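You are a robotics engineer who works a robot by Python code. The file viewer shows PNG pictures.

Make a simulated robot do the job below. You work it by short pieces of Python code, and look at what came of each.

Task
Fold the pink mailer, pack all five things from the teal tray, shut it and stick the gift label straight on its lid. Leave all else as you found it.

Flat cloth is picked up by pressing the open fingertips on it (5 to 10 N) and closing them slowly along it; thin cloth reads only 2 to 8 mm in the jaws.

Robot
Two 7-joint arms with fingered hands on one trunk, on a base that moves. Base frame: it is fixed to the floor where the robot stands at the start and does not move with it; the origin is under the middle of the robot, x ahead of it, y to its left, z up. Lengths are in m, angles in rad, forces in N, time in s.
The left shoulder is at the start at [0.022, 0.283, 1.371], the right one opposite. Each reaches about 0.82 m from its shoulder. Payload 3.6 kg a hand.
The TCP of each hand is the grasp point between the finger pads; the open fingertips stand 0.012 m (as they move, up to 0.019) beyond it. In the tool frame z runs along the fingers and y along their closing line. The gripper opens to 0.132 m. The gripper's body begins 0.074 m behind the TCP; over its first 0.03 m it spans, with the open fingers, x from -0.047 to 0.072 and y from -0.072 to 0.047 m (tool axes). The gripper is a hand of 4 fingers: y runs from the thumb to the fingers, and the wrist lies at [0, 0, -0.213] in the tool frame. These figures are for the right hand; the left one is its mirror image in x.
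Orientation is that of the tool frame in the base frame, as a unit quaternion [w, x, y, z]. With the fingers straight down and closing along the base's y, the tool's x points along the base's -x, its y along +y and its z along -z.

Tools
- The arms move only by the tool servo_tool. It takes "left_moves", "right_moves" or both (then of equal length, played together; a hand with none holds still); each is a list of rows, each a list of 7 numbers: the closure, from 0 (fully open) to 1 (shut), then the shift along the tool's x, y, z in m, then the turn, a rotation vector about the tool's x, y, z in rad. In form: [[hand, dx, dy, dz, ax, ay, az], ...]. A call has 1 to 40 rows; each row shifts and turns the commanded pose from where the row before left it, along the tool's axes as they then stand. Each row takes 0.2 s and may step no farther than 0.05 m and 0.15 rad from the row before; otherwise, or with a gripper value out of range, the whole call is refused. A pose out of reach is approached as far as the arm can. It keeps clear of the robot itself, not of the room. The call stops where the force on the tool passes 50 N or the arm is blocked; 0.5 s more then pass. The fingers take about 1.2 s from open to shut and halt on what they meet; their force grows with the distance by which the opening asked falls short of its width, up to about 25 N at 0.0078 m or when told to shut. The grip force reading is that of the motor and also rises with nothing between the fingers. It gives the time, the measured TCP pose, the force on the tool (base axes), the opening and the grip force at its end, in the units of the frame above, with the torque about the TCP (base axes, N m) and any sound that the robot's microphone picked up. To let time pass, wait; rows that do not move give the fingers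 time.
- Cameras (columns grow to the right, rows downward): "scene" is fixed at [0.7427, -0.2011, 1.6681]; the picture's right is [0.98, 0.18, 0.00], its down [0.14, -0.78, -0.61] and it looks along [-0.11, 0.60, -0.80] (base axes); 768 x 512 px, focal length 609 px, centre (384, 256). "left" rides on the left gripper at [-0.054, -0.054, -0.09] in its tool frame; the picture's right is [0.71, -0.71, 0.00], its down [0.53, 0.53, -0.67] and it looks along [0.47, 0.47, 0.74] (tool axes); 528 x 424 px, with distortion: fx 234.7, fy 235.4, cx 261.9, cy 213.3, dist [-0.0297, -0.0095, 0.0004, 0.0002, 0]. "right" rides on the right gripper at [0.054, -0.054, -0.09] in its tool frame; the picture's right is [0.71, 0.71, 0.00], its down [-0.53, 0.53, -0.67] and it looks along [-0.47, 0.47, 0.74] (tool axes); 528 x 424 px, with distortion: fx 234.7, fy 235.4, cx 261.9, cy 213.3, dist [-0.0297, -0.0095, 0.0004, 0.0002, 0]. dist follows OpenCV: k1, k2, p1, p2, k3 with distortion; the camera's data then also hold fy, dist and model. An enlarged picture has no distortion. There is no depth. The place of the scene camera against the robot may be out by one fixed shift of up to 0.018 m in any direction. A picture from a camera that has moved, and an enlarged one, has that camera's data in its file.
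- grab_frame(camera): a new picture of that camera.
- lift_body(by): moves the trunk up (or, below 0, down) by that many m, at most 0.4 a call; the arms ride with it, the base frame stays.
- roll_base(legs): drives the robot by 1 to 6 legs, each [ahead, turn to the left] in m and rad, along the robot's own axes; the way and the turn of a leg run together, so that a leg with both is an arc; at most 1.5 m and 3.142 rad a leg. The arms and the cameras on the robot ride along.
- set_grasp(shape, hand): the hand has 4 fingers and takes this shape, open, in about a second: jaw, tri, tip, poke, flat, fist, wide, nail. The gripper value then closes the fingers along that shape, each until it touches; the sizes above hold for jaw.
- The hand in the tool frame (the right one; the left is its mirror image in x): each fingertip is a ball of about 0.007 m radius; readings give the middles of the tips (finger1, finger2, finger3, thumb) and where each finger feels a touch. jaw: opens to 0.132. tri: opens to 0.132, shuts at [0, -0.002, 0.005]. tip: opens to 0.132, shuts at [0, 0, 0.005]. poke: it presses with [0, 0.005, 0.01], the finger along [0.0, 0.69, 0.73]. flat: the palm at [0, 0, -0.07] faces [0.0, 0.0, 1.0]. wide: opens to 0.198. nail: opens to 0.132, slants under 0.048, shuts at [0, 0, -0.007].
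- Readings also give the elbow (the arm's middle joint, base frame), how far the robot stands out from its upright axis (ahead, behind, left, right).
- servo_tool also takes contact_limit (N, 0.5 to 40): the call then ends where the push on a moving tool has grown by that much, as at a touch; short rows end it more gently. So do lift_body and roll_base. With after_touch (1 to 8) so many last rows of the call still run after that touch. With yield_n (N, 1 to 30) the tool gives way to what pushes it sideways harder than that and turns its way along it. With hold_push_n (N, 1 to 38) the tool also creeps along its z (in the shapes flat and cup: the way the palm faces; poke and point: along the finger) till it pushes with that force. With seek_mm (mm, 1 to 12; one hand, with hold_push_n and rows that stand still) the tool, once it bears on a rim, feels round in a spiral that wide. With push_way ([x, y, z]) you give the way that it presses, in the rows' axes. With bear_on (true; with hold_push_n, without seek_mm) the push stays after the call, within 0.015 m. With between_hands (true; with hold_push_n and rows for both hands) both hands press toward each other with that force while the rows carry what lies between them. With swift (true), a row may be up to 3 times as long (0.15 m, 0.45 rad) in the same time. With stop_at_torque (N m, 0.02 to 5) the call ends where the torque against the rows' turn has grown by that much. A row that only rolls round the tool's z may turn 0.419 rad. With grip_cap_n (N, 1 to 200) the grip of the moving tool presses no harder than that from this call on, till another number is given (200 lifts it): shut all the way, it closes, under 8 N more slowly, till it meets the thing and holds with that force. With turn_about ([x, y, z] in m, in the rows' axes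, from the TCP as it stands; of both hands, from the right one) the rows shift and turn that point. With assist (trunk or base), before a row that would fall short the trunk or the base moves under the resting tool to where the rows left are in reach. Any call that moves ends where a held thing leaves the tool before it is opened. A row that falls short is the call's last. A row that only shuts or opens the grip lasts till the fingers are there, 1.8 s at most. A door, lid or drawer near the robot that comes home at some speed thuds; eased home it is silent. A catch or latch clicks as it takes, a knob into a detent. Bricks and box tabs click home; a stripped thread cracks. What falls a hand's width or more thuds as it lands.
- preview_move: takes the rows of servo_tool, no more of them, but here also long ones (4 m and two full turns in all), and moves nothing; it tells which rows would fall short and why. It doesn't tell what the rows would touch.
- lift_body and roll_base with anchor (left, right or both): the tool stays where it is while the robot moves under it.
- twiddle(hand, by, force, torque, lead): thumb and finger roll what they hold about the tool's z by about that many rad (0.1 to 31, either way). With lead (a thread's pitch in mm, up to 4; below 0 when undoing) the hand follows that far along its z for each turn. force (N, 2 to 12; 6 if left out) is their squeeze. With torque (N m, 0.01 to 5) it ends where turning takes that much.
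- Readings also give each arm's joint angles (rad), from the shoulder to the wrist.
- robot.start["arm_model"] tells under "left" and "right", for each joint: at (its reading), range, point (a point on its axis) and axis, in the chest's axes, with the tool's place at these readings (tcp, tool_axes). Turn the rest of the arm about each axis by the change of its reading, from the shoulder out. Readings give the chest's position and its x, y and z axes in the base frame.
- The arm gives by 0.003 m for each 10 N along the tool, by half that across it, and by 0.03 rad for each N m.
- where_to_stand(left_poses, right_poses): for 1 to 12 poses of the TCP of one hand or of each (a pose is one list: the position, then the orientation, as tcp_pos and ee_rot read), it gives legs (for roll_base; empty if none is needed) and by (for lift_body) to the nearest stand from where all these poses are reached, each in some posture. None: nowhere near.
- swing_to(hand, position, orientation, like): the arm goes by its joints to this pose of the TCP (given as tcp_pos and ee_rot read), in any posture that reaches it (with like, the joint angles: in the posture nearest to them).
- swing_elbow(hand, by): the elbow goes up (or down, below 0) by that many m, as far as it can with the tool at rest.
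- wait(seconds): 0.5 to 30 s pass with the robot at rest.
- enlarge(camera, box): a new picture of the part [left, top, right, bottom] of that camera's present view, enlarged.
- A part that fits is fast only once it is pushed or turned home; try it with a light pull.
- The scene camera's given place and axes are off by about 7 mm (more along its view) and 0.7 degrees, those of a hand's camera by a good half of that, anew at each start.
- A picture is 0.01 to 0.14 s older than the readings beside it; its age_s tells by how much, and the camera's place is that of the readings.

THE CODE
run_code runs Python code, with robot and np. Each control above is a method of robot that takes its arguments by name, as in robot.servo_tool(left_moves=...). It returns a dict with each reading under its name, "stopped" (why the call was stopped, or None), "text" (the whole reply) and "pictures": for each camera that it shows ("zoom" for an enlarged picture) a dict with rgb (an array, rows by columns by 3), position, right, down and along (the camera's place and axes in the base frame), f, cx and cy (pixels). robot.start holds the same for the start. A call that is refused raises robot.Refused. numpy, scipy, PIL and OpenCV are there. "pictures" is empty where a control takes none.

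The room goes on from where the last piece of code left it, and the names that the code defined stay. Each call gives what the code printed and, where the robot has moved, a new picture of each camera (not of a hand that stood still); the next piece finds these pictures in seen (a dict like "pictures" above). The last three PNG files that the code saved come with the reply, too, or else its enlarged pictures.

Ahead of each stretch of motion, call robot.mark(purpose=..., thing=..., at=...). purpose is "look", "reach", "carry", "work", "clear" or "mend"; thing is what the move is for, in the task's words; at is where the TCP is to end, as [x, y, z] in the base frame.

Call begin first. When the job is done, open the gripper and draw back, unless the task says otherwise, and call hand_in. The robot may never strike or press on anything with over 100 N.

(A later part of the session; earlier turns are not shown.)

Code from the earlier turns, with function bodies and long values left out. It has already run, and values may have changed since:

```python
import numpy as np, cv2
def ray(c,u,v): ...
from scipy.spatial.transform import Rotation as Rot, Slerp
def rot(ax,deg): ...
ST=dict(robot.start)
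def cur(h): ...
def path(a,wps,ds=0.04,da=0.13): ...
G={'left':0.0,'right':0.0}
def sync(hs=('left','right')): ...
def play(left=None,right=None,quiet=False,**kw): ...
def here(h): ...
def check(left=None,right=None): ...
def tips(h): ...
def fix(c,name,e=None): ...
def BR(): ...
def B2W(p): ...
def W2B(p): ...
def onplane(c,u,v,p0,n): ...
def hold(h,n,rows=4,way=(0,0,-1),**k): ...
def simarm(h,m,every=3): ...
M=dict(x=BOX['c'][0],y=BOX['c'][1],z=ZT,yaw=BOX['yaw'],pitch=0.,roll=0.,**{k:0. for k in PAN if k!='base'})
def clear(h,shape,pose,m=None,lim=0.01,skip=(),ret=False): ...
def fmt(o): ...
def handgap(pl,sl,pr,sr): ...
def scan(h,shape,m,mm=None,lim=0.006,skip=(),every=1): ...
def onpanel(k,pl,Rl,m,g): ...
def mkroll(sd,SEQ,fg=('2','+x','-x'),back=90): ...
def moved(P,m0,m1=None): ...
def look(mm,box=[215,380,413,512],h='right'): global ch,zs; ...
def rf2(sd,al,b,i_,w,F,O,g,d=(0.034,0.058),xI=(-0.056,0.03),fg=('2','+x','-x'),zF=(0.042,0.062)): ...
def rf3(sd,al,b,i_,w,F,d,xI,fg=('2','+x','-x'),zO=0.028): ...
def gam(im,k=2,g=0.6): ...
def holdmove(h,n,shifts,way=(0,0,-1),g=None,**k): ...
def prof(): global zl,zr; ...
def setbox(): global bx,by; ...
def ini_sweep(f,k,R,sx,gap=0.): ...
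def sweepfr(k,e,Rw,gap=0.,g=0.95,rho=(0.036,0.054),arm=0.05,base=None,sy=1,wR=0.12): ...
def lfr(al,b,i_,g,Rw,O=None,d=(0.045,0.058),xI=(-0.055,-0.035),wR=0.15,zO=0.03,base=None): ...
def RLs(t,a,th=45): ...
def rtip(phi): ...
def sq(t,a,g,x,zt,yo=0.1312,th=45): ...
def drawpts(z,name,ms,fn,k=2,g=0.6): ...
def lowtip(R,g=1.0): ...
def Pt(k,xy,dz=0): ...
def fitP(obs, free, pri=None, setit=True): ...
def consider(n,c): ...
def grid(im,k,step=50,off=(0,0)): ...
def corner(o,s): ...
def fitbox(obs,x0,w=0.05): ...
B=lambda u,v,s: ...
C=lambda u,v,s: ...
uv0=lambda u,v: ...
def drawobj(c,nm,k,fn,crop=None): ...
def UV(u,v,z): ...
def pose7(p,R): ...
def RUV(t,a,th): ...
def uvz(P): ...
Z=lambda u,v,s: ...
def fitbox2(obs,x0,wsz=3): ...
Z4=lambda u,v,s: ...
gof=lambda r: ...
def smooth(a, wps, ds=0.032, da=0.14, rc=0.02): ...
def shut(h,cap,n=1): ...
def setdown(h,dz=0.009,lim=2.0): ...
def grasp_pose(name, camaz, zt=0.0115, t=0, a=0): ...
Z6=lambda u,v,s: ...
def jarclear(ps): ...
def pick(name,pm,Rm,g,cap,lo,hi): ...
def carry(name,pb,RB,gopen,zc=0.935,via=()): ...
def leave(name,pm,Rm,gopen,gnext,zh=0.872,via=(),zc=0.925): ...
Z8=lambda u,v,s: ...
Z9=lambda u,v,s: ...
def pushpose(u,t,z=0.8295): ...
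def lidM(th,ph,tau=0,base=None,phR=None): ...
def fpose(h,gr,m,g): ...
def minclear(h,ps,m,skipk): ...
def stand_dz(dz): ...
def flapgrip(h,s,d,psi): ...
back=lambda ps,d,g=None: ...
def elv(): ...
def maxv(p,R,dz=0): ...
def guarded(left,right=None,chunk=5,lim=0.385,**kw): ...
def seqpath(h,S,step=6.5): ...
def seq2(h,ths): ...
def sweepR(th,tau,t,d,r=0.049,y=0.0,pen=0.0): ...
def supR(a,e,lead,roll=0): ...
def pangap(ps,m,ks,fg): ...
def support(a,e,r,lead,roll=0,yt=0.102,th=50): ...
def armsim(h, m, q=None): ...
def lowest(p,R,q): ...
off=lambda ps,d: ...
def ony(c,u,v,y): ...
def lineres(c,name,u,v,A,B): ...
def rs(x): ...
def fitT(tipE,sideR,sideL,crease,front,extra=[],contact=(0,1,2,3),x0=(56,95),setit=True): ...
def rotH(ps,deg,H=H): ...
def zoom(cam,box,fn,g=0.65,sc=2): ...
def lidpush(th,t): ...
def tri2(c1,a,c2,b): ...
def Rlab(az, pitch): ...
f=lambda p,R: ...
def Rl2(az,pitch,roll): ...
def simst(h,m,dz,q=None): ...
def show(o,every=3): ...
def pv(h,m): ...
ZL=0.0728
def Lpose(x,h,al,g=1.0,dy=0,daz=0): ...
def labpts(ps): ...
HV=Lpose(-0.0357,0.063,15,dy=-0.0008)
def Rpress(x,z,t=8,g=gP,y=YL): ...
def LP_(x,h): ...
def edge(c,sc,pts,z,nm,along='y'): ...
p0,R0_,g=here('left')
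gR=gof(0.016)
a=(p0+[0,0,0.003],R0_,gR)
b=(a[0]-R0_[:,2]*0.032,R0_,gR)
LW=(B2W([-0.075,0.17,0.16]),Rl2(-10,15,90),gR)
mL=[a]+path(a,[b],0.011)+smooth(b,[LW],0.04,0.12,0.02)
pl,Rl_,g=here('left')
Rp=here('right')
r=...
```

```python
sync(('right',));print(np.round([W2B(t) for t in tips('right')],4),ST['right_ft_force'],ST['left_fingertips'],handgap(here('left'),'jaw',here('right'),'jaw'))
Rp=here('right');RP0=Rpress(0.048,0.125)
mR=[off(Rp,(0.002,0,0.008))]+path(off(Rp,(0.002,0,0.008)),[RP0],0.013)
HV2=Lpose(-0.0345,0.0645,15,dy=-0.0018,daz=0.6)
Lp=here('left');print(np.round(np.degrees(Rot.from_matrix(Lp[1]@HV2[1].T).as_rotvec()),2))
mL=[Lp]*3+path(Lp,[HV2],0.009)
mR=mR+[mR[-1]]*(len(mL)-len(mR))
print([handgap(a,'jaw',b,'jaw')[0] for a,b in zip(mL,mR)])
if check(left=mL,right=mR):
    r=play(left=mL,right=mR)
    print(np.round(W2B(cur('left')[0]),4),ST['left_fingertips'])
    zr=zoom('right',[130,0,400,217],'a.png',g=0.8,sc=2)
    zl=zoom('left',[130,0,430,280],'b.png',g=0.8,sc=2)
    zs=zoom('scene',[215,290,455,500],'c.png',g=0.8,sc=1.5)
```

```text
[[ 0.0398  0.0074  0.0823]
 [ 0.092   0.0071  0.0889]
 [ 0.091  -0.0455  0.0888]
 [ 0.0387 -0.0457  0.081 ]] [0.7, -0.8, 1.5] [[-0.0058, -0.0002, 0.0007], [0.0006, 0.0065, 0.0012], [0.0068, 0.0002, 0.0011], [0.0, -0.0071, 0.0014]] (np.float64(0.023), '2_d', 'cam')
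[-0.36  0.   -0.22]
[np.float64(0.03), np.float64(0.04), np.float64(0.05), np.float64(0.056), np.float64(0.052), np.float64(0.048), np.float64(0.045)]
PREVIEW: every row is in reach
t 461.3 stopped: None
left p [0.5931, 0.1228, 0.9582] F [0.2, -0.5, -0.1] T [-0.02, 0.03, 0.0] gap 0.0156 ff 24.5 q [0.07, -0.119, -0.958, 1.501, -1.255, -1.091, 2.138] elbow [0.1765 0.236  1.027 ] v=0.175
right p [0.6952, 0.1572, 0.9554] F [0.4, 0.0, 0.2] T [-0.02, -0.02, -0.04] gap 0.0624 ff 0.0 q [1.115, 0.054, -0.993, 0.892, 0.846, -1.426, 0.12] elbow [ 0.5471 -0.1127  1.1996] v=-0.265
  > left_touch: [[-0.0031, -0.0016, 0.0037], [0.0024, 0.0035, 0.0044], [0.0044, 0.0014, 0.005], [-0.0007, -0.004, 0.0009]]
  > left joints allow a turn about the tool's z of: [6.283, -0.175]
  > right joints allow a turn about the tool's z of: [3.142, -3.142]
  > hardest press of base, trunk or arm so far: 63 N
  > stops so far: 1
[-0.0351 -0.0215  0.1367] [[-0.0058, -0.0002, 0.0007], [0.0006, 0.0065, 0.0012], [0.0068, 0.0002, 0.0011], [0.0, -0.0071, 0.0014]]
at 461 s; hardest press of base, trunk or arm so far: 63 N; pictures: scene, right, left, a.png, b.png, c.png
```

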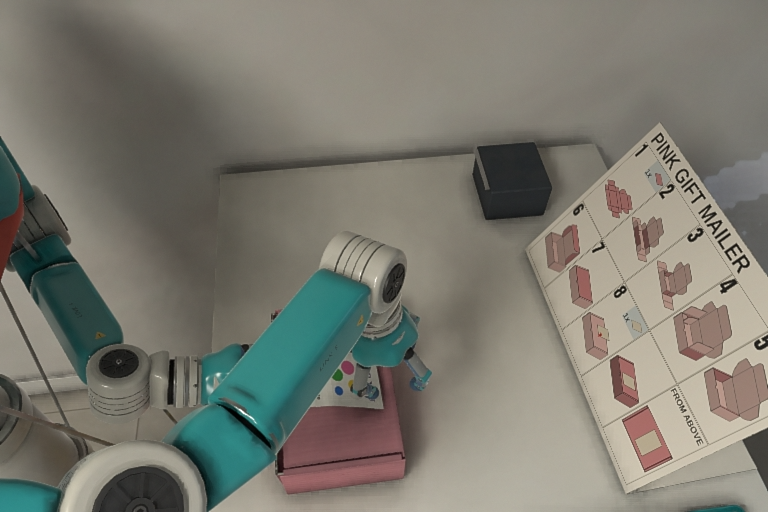

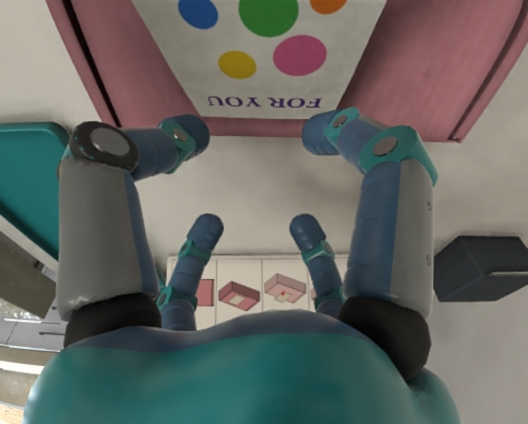

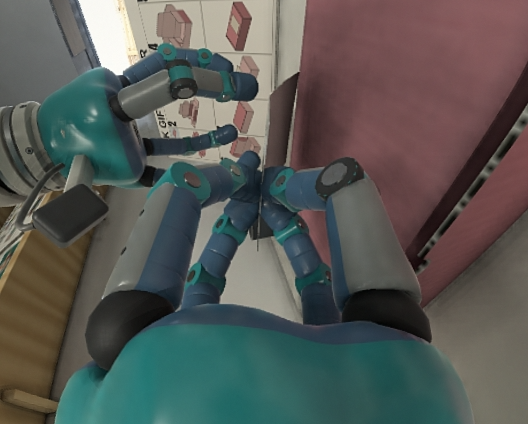

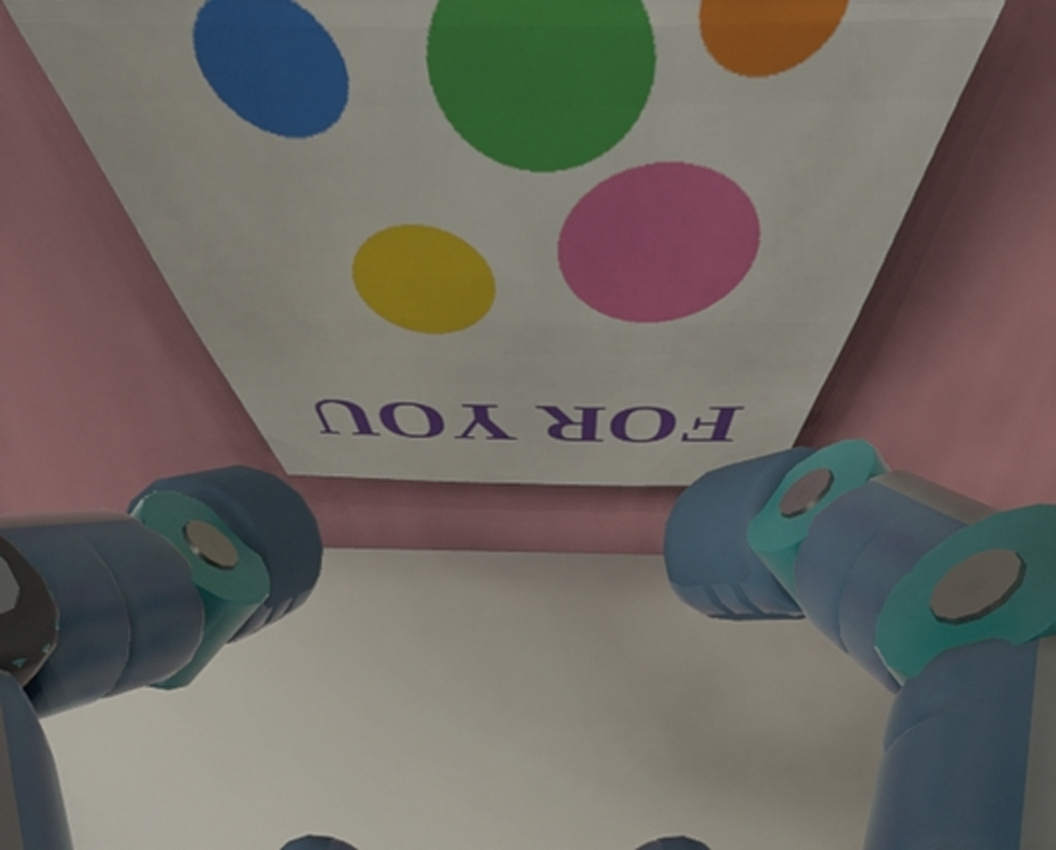

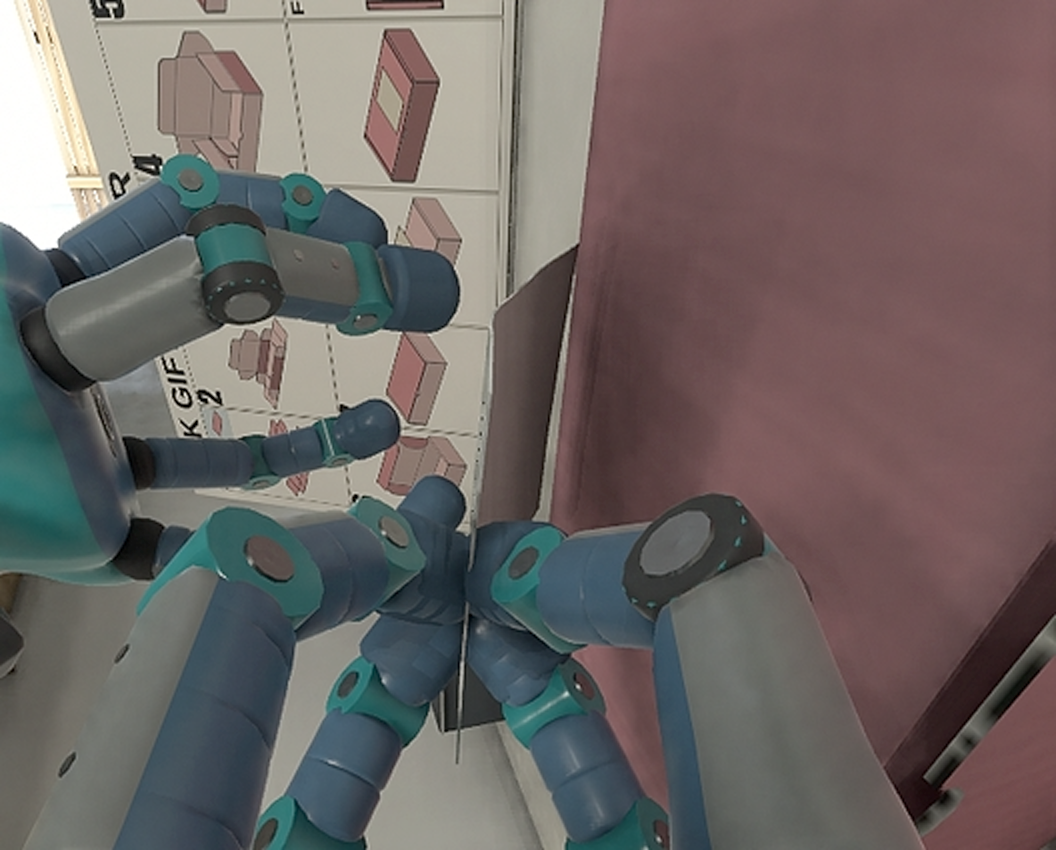

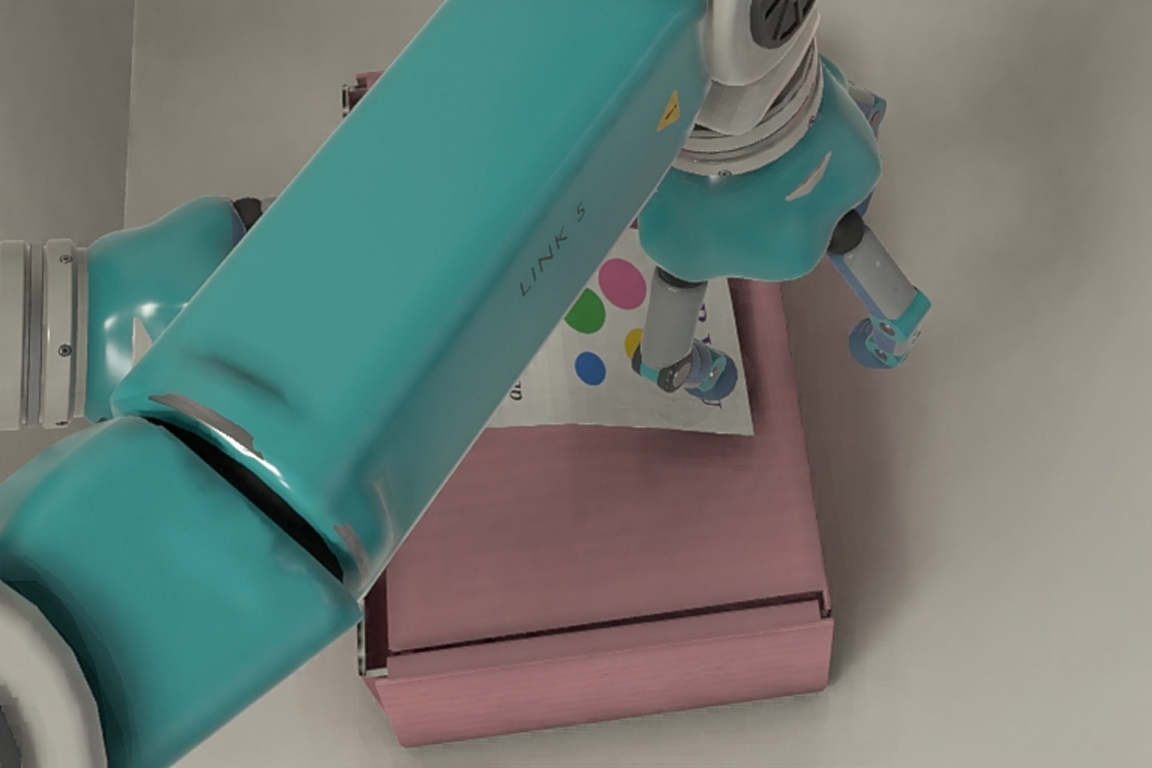

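```python
cr=fix(zr,'right');cl2=fix(zl,'left');cs2=fix(zs,'scene')
fr,e1=tri2(cr,(287/2,474/2),cl2,(578/2,244/2));fr2,e3=tri2(cr,(287/2,474/2),cs2,(753/1.5,435/1.5));fl,e2=tri2(cr,(773/2,487/2),cl2,(540/2,505/2))
print(np.round([W2B(fr),W2B(fr2),W2B(fl)],4),round(e1,4),round(e3,4),round(e2,4))
zf=W2B(fr2)[2]
edge(cr,2,((287,474),(690,486)),zf,'R far');edge(cr,2,((330,548),(665,554)),0.0722,'R back')
edge(cs2,1.5,((728,279),(753,435)),zf,'S far')
p,R=cur('left');up=R@np.array([-1,1,0])/2**.5;F=np.c_[R[:,2],np.cross(up,R[:,2]),up]
o,d=ray(cl2,458/2,762/2);t=(0.0385-(o-p)@F[:,1])/(d@F[:,1]);print('nearL (hand frame)',np.round((o+d*t-p)@F,4))
h1,e=tri2(cl2,(495/2,308/2),cs2,(575/1.5,424/1.5));print('h1R',np.round((h1-p)@F,4),np.round(W2B(h1),4),e)
print('farR',np.round((fr2-p)@F,4),'farL',np.round((fl-p)@F,4))
```

```text
[[ 0.0605 -0.0553  0.0808]
 [ 0.0594 -0.0544  0.0813]
 [ 0.0597  0.0215  0.085 ]] 0.0018 0.0006 0.0025
R far [ 0.0597 -0.0543  0.0813] [0.061  0.0103 0.0813] angle -1.15
R back [ 0.0786 -0.0516  0.0722] [0.0792 0.0099 0.0722] angle -0.52
S far [0.0588 0.0075 0.0813] [ 0.0592 -0.0546  0.0813] angle 0.39
nearL (hand frame) [-0.0035  0.0385  0.0011]
h1R [ 0.0339 -0.0405 -0.005 ] [-0.0024 -0.0609  0.1228] 0.0013494050841891252
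farR [ 0.1046 -0.0362 -0.0292] farL [ 0.1063  0.0396 -0.0252]
at 461 s; hardest press of base, trunk or arm so far: 63 N; pictures: none, as the robot has not moved
```

```python
def LQ(x,h,roll=-3,g=1.0,al=15):
    p,R,_=Lpose(x,h-0.001,al,dy=-0.0012,daz=0.5);return (p,R@rot('z',roll),g)
up0=LQ(0,0,0)[1]@np.array([-1,1,0])/2**.5;up1=LQ(0,0)[1]@np.array([-1,1,0])/2**.5;print(np.round(BR().T@up0,3),np.round(BR().T@up1,3))
mL=[LQ(-0.0375,0.059),LQ(-0.038,0.053),LQ(-0.042,0.045),LQ(-0.0455,0.037),LQ(-0.047,0.032),LQ(-0.0475,0.029)]
RP2=Rpress(0.042,0.098)
mR=path(here('right'),[RP2],0.005)
print(len(mR),fmt(clear('left','jaw',mL[-1],M,0.008)))
if up1@BR()[:,1]>0 and check(left=mL,right=mR):
    robot.mark(purpose='carry',thing='gift label',at=[float(x) for x in mL[-1][0]])
    r=play(left=mL,right=mR,contact_limit=4)
    print(np.round(W2B(cur('left')[0]),4),np.round([W2B(t) for t in tips('right')],4))
    zr=zoom('right',[100,0,430,265],'a.png',g=0.8,sc=2)
    zl=zoom('left',[130,0,430,280],'b.png',g=0.8,sc=2)
    zs=zoom('scene',[215,290,455,500],'c.png',g=0.8,sc=1.5)
```

```text
[0.259 0.008 0.966] [0.257 0.06  0.965]
6 +x_m/front:4 +x_m/lid:6 +x_m/tuck:6 t_m/front:6 t_m/lid:7 t_m/tuck:7
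PREVIEW: every row is in reach
t 463.4 stopped: None
left p [0.5806, 0.119, 0.9212] F [0.5, -0.3, 0.8] T [0.03, 0.0, 0.0] gap 0.0152 ff 24.7 q [0.052, -0.117, -0.984, 1.384, -1.332, -1.077, 2.339] elbow [0.173  0.2341 1.0283] v=0.175
right p [0.6914, 0.1576, 0.9271] F [0.5, -0.4, 0.0] T [0.04, 0.02, 0.01] gap 0.0624 ff 0.1 q [1.082, 0.024, -1.011, 0.833, 0.822, -1.365, 0.106] elbow [ 0.5362 -0.1107  1.1888] v=-0.260
  > left_touch: [-, [0.0022, 0.0035, 0.0041], [0.0038, 0.0036, 0.0051], [-0.0026, -0.0039, 0.0011]]
  > left joints allow a turn about the tool's z of: [6.283, -0.524]
  > right joints allow a turn about the tool's z of: [2.967, -3.142]
  > hardest press of base, trunk or arm so far: 63 N
  > stops so far: 1
[-0.0482 -0.0211  0.0997] [[ 0.0437  0.0075  0.0971]
 [ 0.0958  0.0061  0.1044]
 [ 0.0953 -0.0465  0.1043]
 [ 0.0431 -0.0471  0.0961]]
at 463 s; hardest press of base, trunk or arm so far: 63 N; pictures: scene, right, left, a.png, b.png, c.png
```

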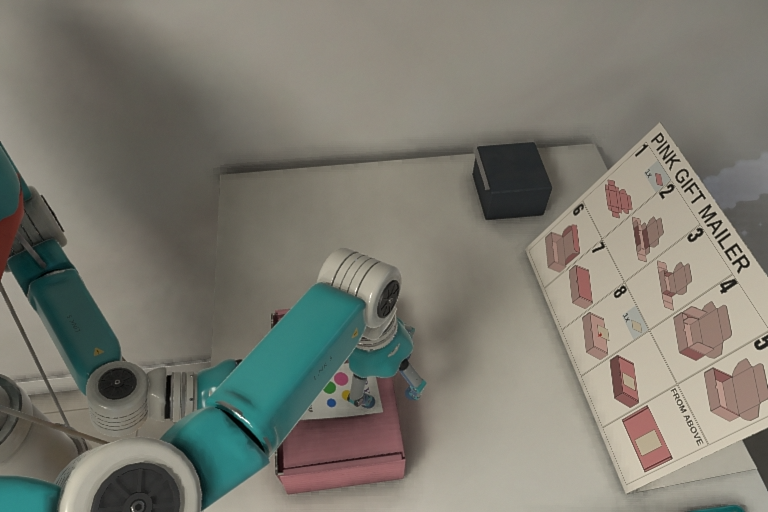

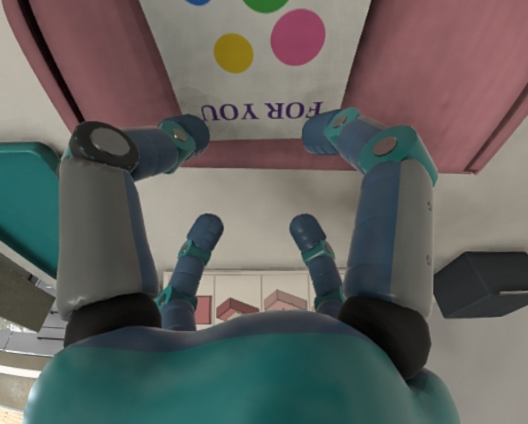

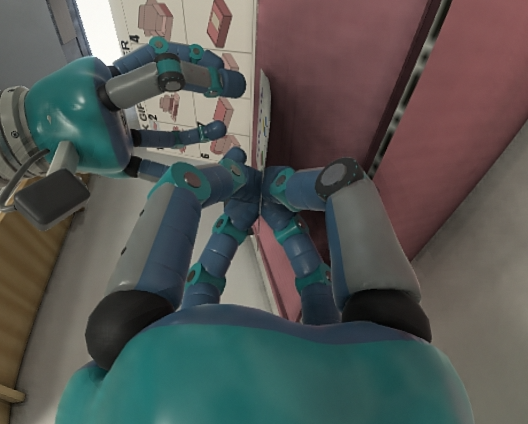

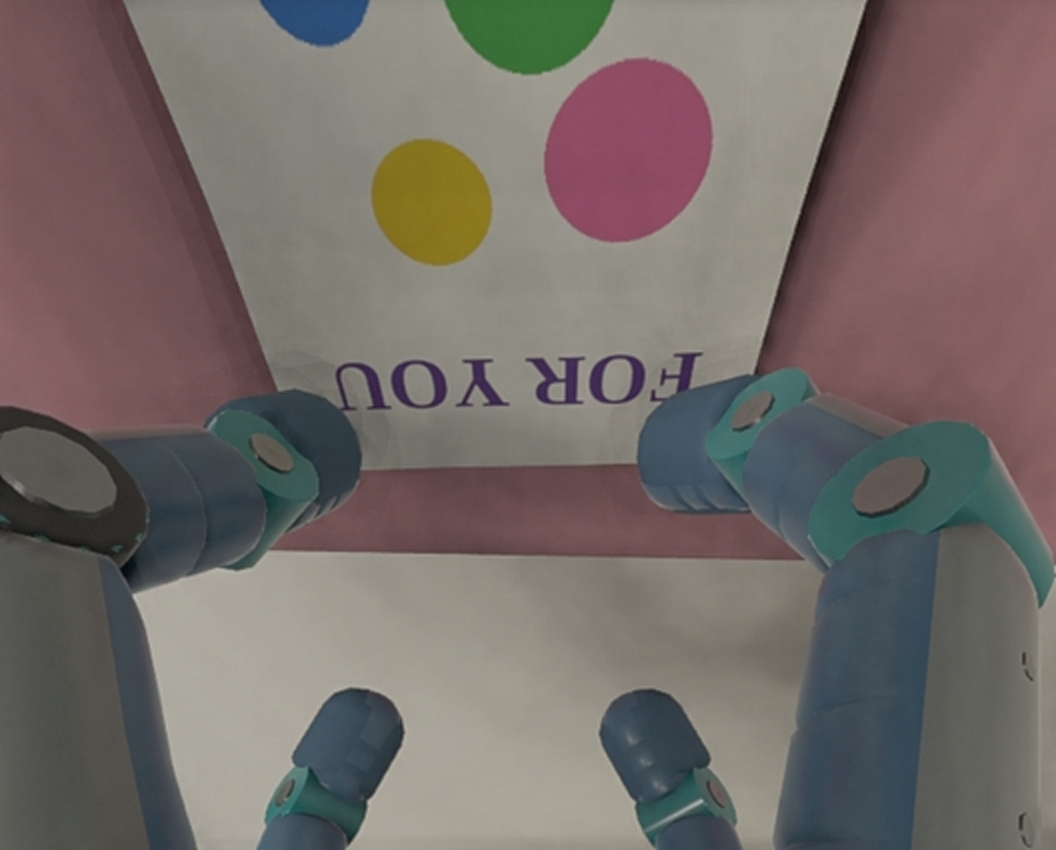

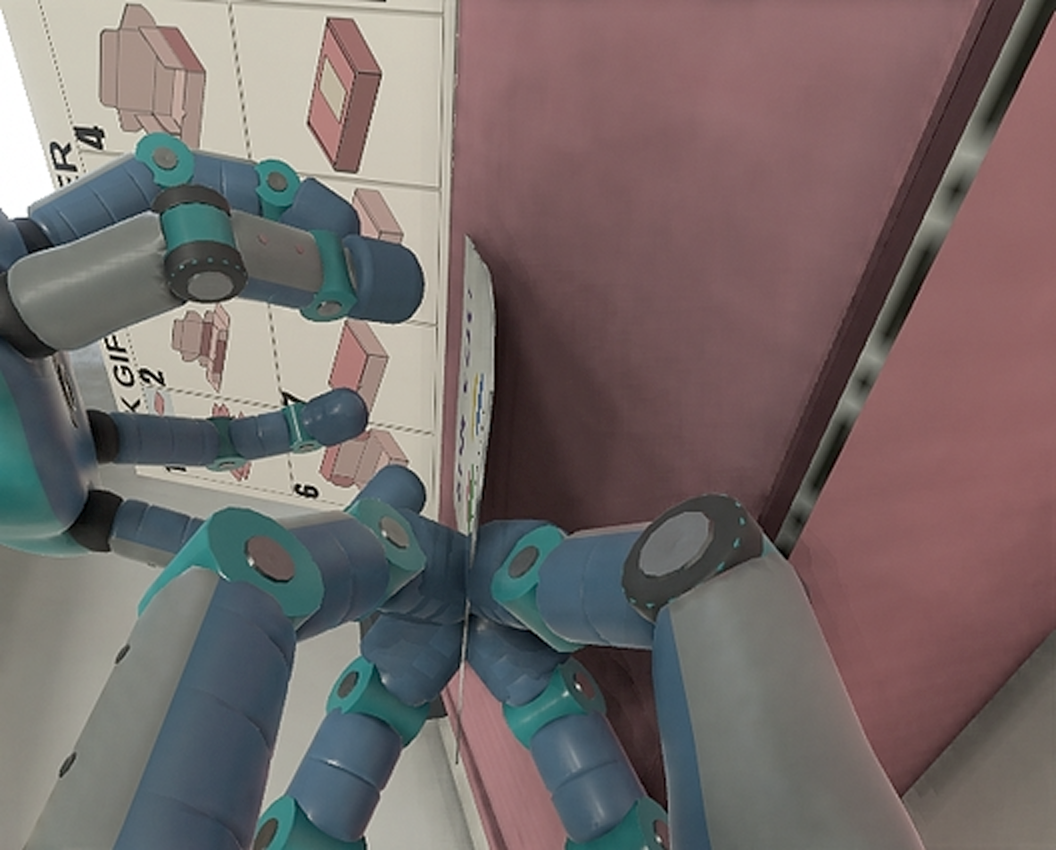

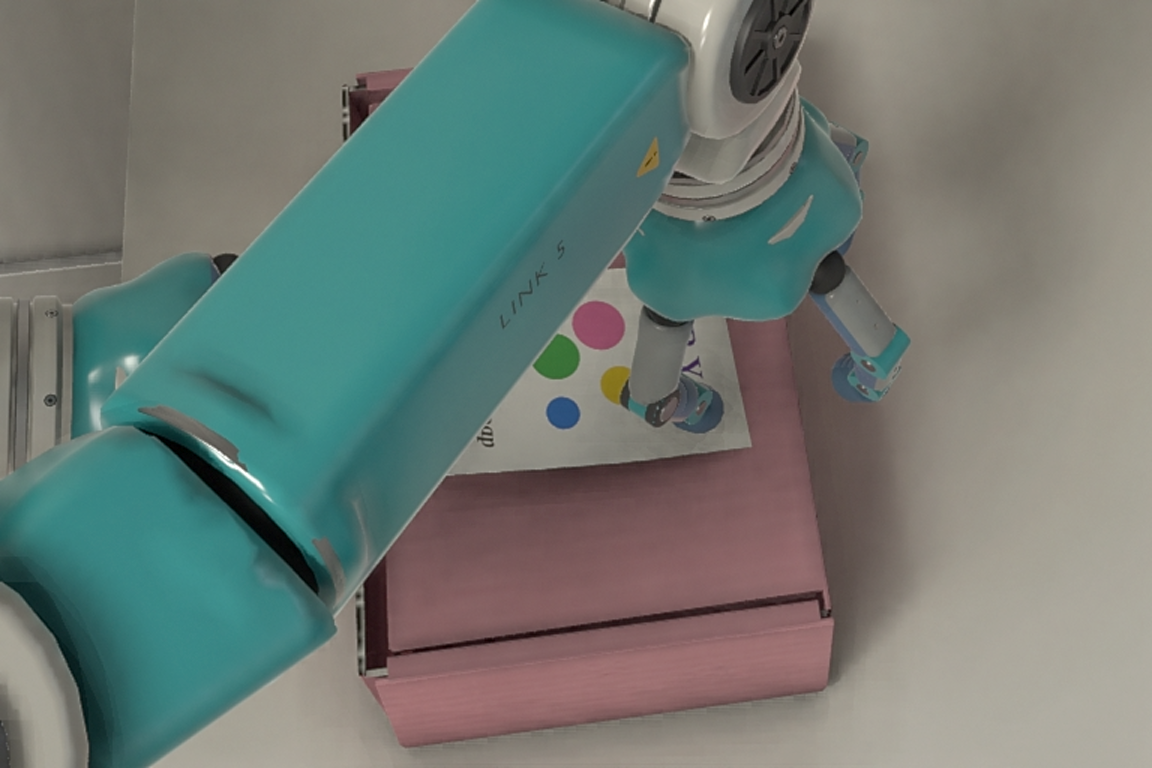

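```python
cr=fix(zr,'right');cs2=fix(zs,'scene');cl2=fix(zl,'left')
edge(cr,2,((365,470),(635,463)),0.0735,'R far');edge(cr,2,((290,551),(800,561)),0.0722,'R back')
edge(cs2,1.5,((725,321),(751,447)),0.0735,'S far')
p,R=cur('left');up=R@np.array([-1,1,0])/2**.5;F=np.c_[R[:,2],np.cross(up,R[:,2]),up]
print(np.round(np.degrees(Rot.from_matrix(R@mL[-1][1].T).as_rotvec()),2))
# side edges in the right camera, intersected with the label's slope
def onslope(c,u,v):
    A=B2W([0.058,0,0.0735]);n=BR()@np.array([np.sin(np.radians(14.5)),0,np.cos(np.radians(14.5))]);return W2B(onplane(c,u,v,A,n))
for nm,pts in(('right side',((124,0),(200,185),(280,390))),('left side',((868,0),(810,190),(755,373)))):
    print(nm,np.round([onslope(cr,u/2,v/2) for u,v in pts],4).tolist())
print('scene right side',np.round([onslope(cs2,u/1.5,v/1.5) for u,v in((447,476),(560,468),(660,458),(751,447))],4).tolist())
```

```text
R far [ 0.0562 -0.0451  0.0735] [0.0541 0.0034 0.0735] angle 2.40
R back [ 0.076  -0.0635  0.0722] [0.0773 0.0409 0.0722] angle -0.74
S far [ 0.0558 -0.0055  0.0735] [ 0.0584 -0.0557  0.0735] angle 2.88
[-0.04 -0.11  0.14]
right side [[-0.0062, -0.0564, 0.0901], [0.0098, -0.0557, 0.086], [0.0388, -0.055, 0.0785]]
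left side [[-0.0072, 0.0152, 0.0904], [0.0094, 0.0163, 0.0861], [0.0346, 0.0182, 0.0796]]
scene right side [[-0.0479, -0.063, 0.1009], [-0.0096, -0.0614, 0.091], [0.0254, -0.0588, 0.0819], [0.0584, -0.0557, 0.0734]]
at 463 s; hardest press of base, trunk or arm so far: 63 N; pictures: none, as the robot has not moved
```

```python
p,R,g=here('left')
tg=(p+BR()@np.array([0.0015,0.003,0]),rot('z',-3.2)@R,g)
r=play(left=path((p,R,g),[tg],0.01,0.02),quiet=True);print(r['stopped'],np.round(W2B(cur('left')[0]),4),ST['left_ft_force'])
zr=zoom('right',[100,0,430,265],'a.png',g=0.8,sc=2)
zs=zoom('scene',[215,290,455,500],'c.png',g=0.8,sc=1.5)
```

```text
None [-0.0454 -0.0187  0.0992] [0.5, -0.9, -0.5]
at 464 s; hardest press of base, trunk or arm so far: 63 N; pictures: scene, left, a.png, c.png
```

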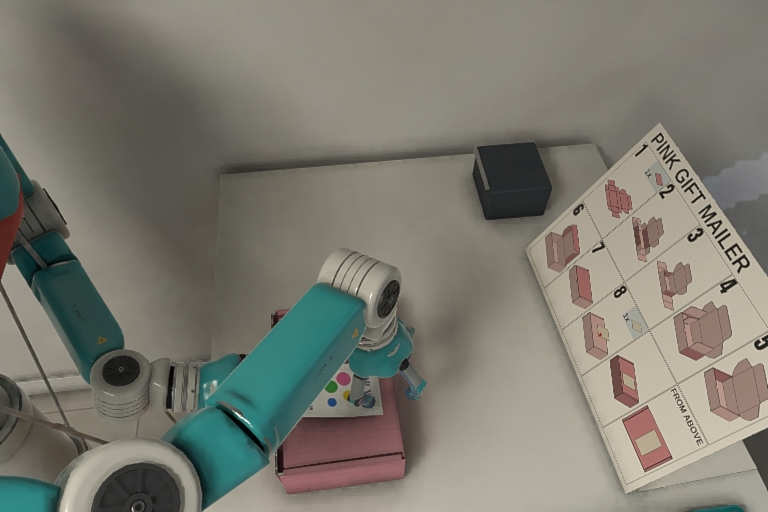

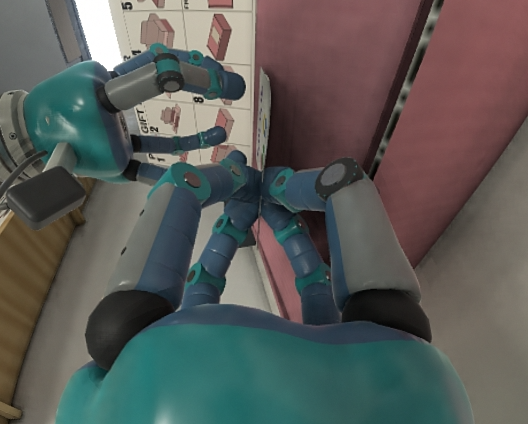

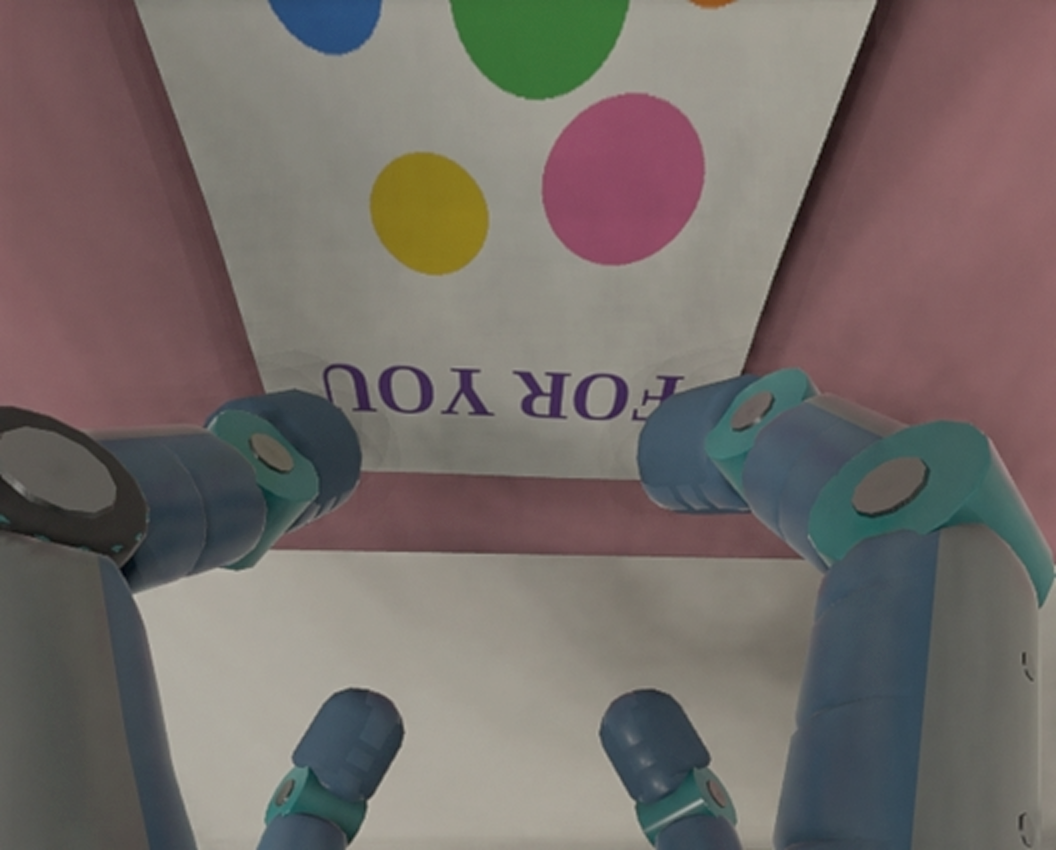

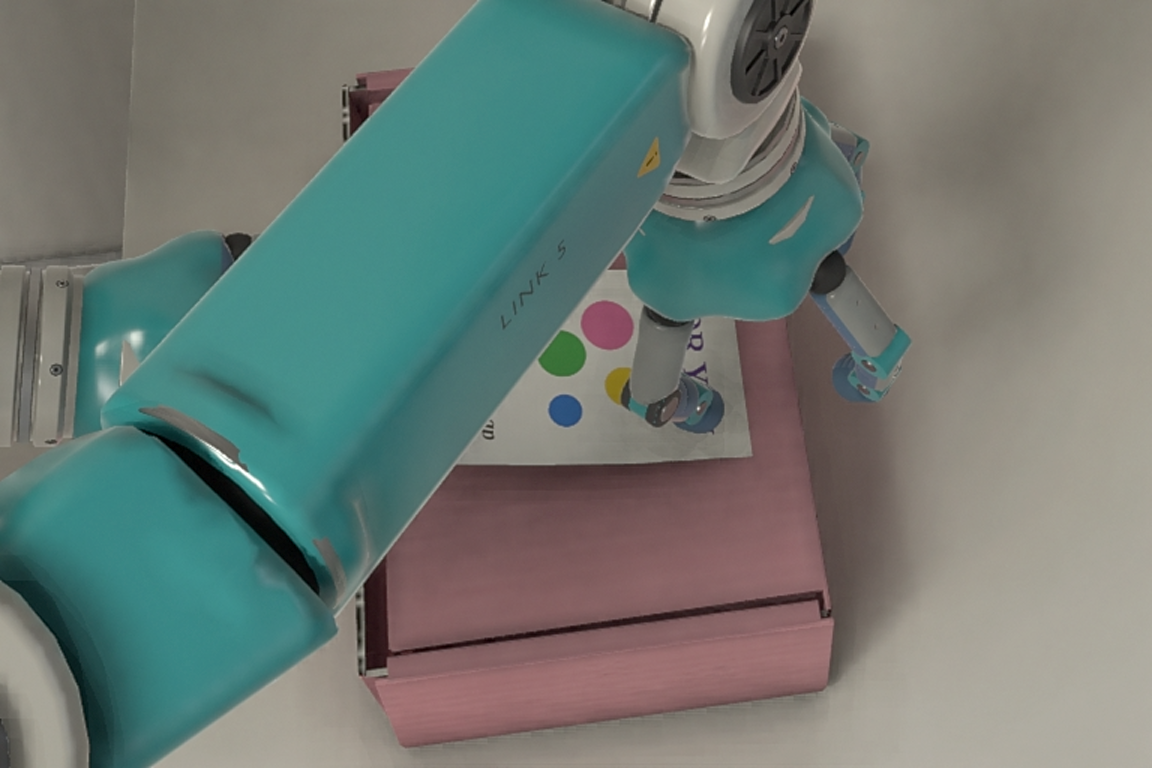

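```python
cr=fix(zr,'right');cs2=fix(zs,'scene')
edge(cr,2,((365,471),(635,480)),0.0735,'R far');edge(cr,2,((290,550),(800,560)),0.0722,'R back')
edge(cs2,1.5,((735,321),(752,457)),0.0735,'S far')
print('scene right side',np.round([onslope(cs2,u/1.5,v/1.5) for u,v in((457,464),(560,464),(660,462),(752,457))],4).tolist())
```

```text
R far [ 0.0566 -0.0452  0.0735] [0.0578 0.0039 0.0735] angle -1.49
R back [ 0.0759 -0.0636  0.0722] [0.0773 0.0409 0.0722] angle -0.75
S far [ 0.0595 -0.0061  0.0735] [ 0.0582 -0.0595  0.0735] angle -1.43
scene right side [[-0.0443, -0.0588, 0.1], [-0.0095, -0.0599, 0.091], [0.0252, -0.0603, 0.082], [0.0582, -0.0595, 0.0735]]
at 464 s; hardest press of base, trunk or arm so far: 63 N; pictures: none, as the robot has not moved
```

```python
p,R,g=here('left');tg=(p+BR()@np.array([0.001,-0.0003,0]),rot('z',0.55)@R,g)
robot.mark(purpose='work',thing='gift label: press its far end on',at=[float(x) for x in Rpress(0.038,ZL+0.008)[0]])
mR=path(here('right'),[Rpress(0.038,0.0885)],0.005)
r=play(left=[tg]*len(mR),right=mR,quiet=True)
r=hold('right',20,rows=8);print(np.round([W2B(t) for t in tips('right')],4),ST['left_ft_force'],r.get('left_touch'))
zr=zoom('right',[100,0,430,265],'a.png',g=0.8,sc=2)
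zl=zoom('left',[130,0,430,280],'b.png',g=0.8,sc=2)
zs=zoom('scene',[215,290,455,500],'c.png',g=0.8,sc=1.5)
```

```text
t 467.4 stopped: None
right p [0.6874, 0.1568, 0.9108] F [-1.6, -2.6, 21.2] T [-0.28, 0.61, 0.09] gap 0.0614 ff 0.1 q [1.072, -0.009, -1.009, 0.757, 0.824, -1.328, 0.073] elbow [ 0.5316 -0.1024  1.1868] v=-0.251
  > left_touch: [[-0.0026, -0.0012, 0.0027], [0.0015, 0.0029, 0.0031], [0.0041, 0.0016, 0.0056], [-0.0008, -0.0045, 0.0015]]
  > right_touch: [[0.0367, -0.0032, 0.0128], -, -, [0.0039, -0.0409, 0.012]]
  > right joints allow a turn about the tool's z of: [2.967, -3.142]
  > hardest press of base, trunk or arm so far: 63 N
  > stops so far: 1
[[ 0.0404  0.006   0.0807]
 [ 0.0918  0.0067  0.0877]
 [ 0.0912 -0.0459  0.0876]
 [ 0.0389 -0.0466  0.0802]] [4.4, 1.2, -2.0] [[-0.0026, -0.0012, 0.0027], [0.0015, 0.0029, 0.0031], [0.0041, 0.0016, 0.0056], [-0.0008, -0.0045, 0.0015]]
at 467 s; hardest press of base, trunk or arm so far: 63 N; pictures: scene, right, a.png, b.png, c.png
```

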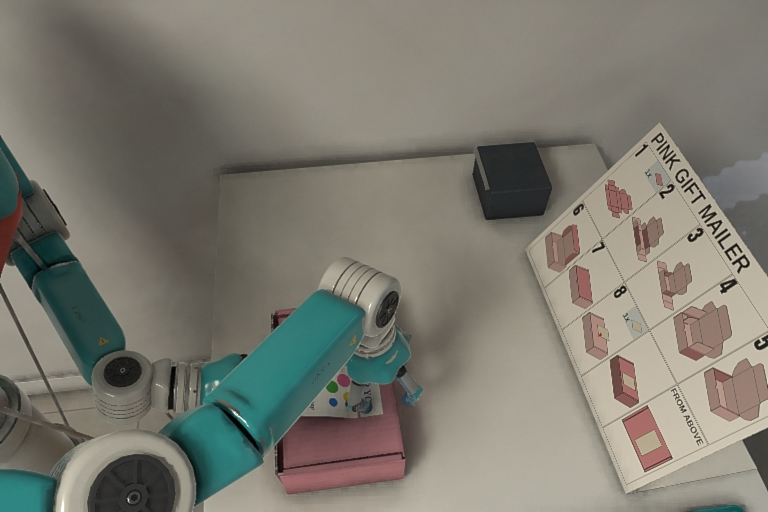

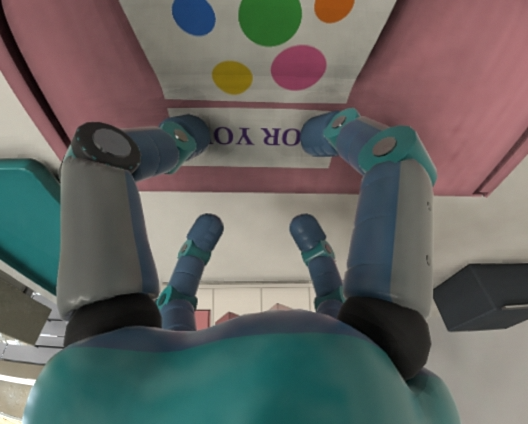

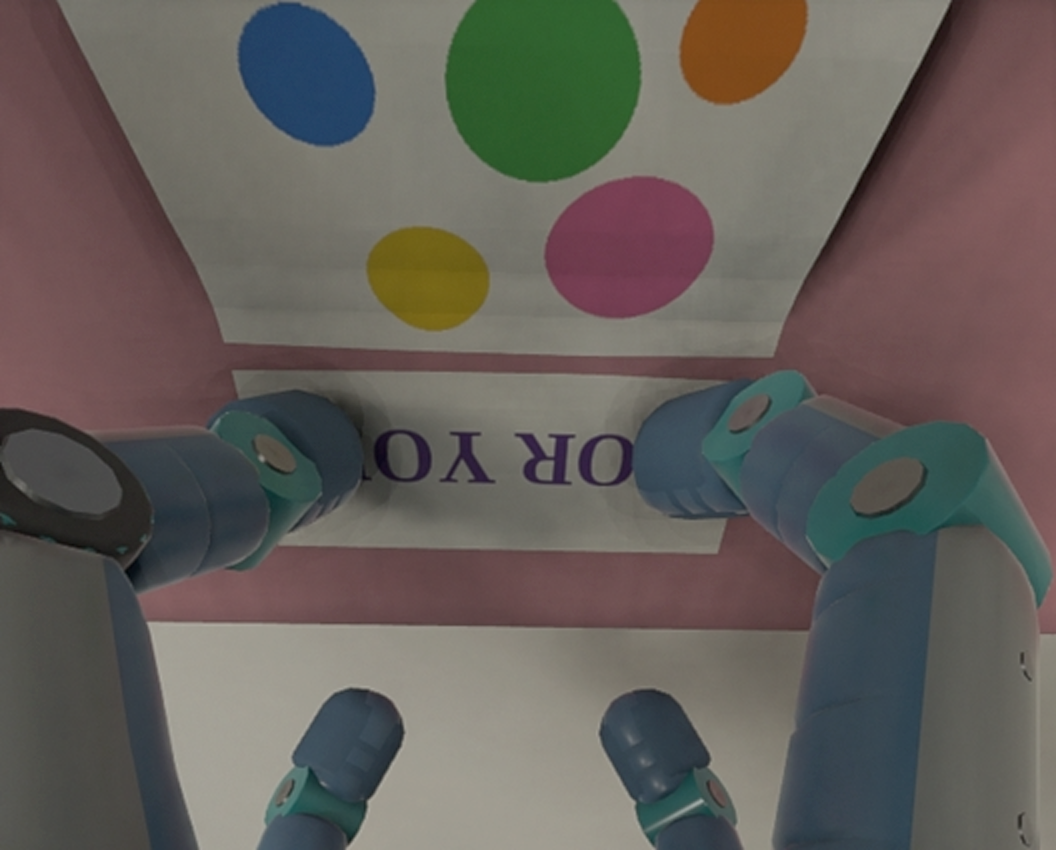

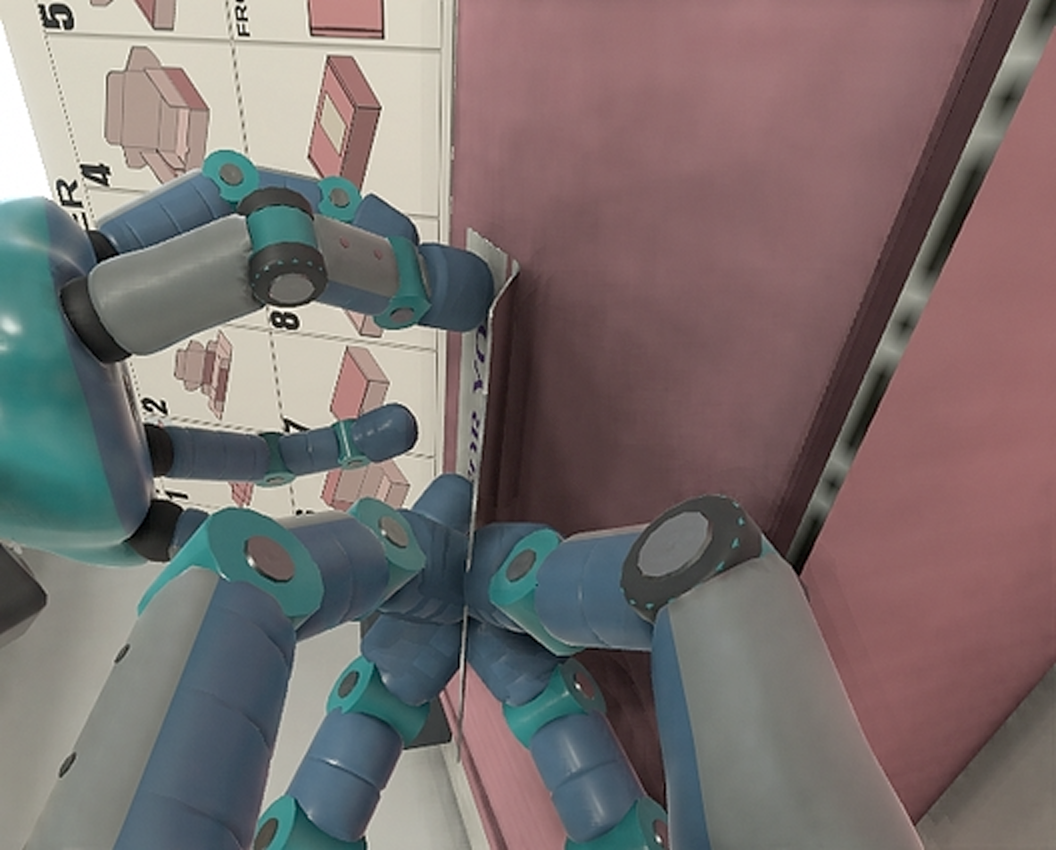

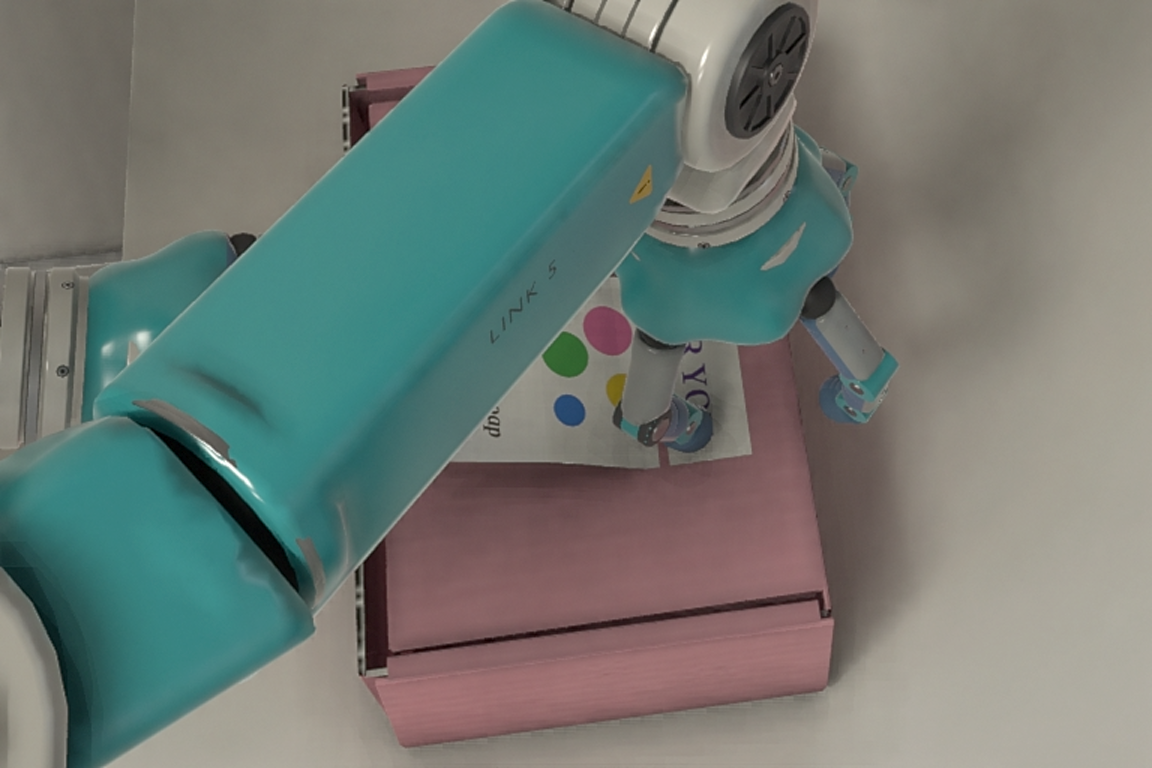

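```python
pL,RL_,g=here('left');upL=RL_@np.array([-1,1,0])/2**.5
def Lopen(r_,backd=0,dz=0): return (pL+RL_[:,2]*(0.0015-backd)+upL*((r_-0.008)*0.707+dz),RL_,gof(r_))
for r_ in (0.016,0.024,0.035,0.05,0.06): print(r_,fmt(clear('left','jaw',Lopen(r_),M,0.008)),handgap(Lopen(r_),'jaw',(*cur('right'),G['right']),'jaw'))
def rep(r):
    print(r['stopped'],'L',np.round(W2B(cur('left')[0]),4),'F',np.round(BR().T@np.array(ST['left_ft_force']),1),'ff',ST['left_finger_force'],'tips',ST['left_fingertips'],'touch',r.get('left_touch'),'| R F',np.round(BR().T@np.array(ST['right_ft_force']),1),r.get('heard'))
robot.mark(purpose='clear',thing='gift label',at=[float(x) for x in Lopen(0.024)[0]])
r=play(left=[Lopen(0.012),Lopen(0.016),Lopen(0.020),Lopen(0.024),Lopen(0.024)],quiet=True);rep(r)
zr=zoom('right',[100,0,430,265],'a.png',g=0.8,sc=2)
zl=zoom('left',[130,0,430,280],'b.png',g=0.8,sc=2)
zs=zoom('scene',[215,290,455,500],'c.png',g=0.8,sc=1.5)
```

```text
0.016 +x_m/front:4 +x_m/lid:5 +x_m/tuck:5 t_m/front:7 +x_p/front:7 t_m/lid:8 t_m/tuck:8 +x_d/lid:8 (np.float64(0.031), '-x_m', 'cam')
0.024 +x_m/front:6 +x_m/lid:6 +x_m/tuck:7 +x_d/lid:8 (np.float64(0.024), '-x_m', 'cam')
0.035  (np.float64(0.016), '-x_d', 'cam')
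0.05  (np.float64(0.011), '-x_d', 'cam')
0.06  (np.float64(0.014), '-x_d', 'cam')
None L [-0.041  -0.0161  0.11  ] F [ 0.2 -0.1  0.5] ff 0.1 tips [[-0.0239, -0.0005, 0.0066], [0.0004, 0.0243, 0.0052], [0.0237, -0.0002, 0.0047], [0.0005, -0.0239, 0.005]] touch None | R F [-1.3 -2.2 19.4] None
at 470 s; hardest press of base, trunk or arm so far: 63 N; pictures: scene, left, a.png, b.png, c.png
```

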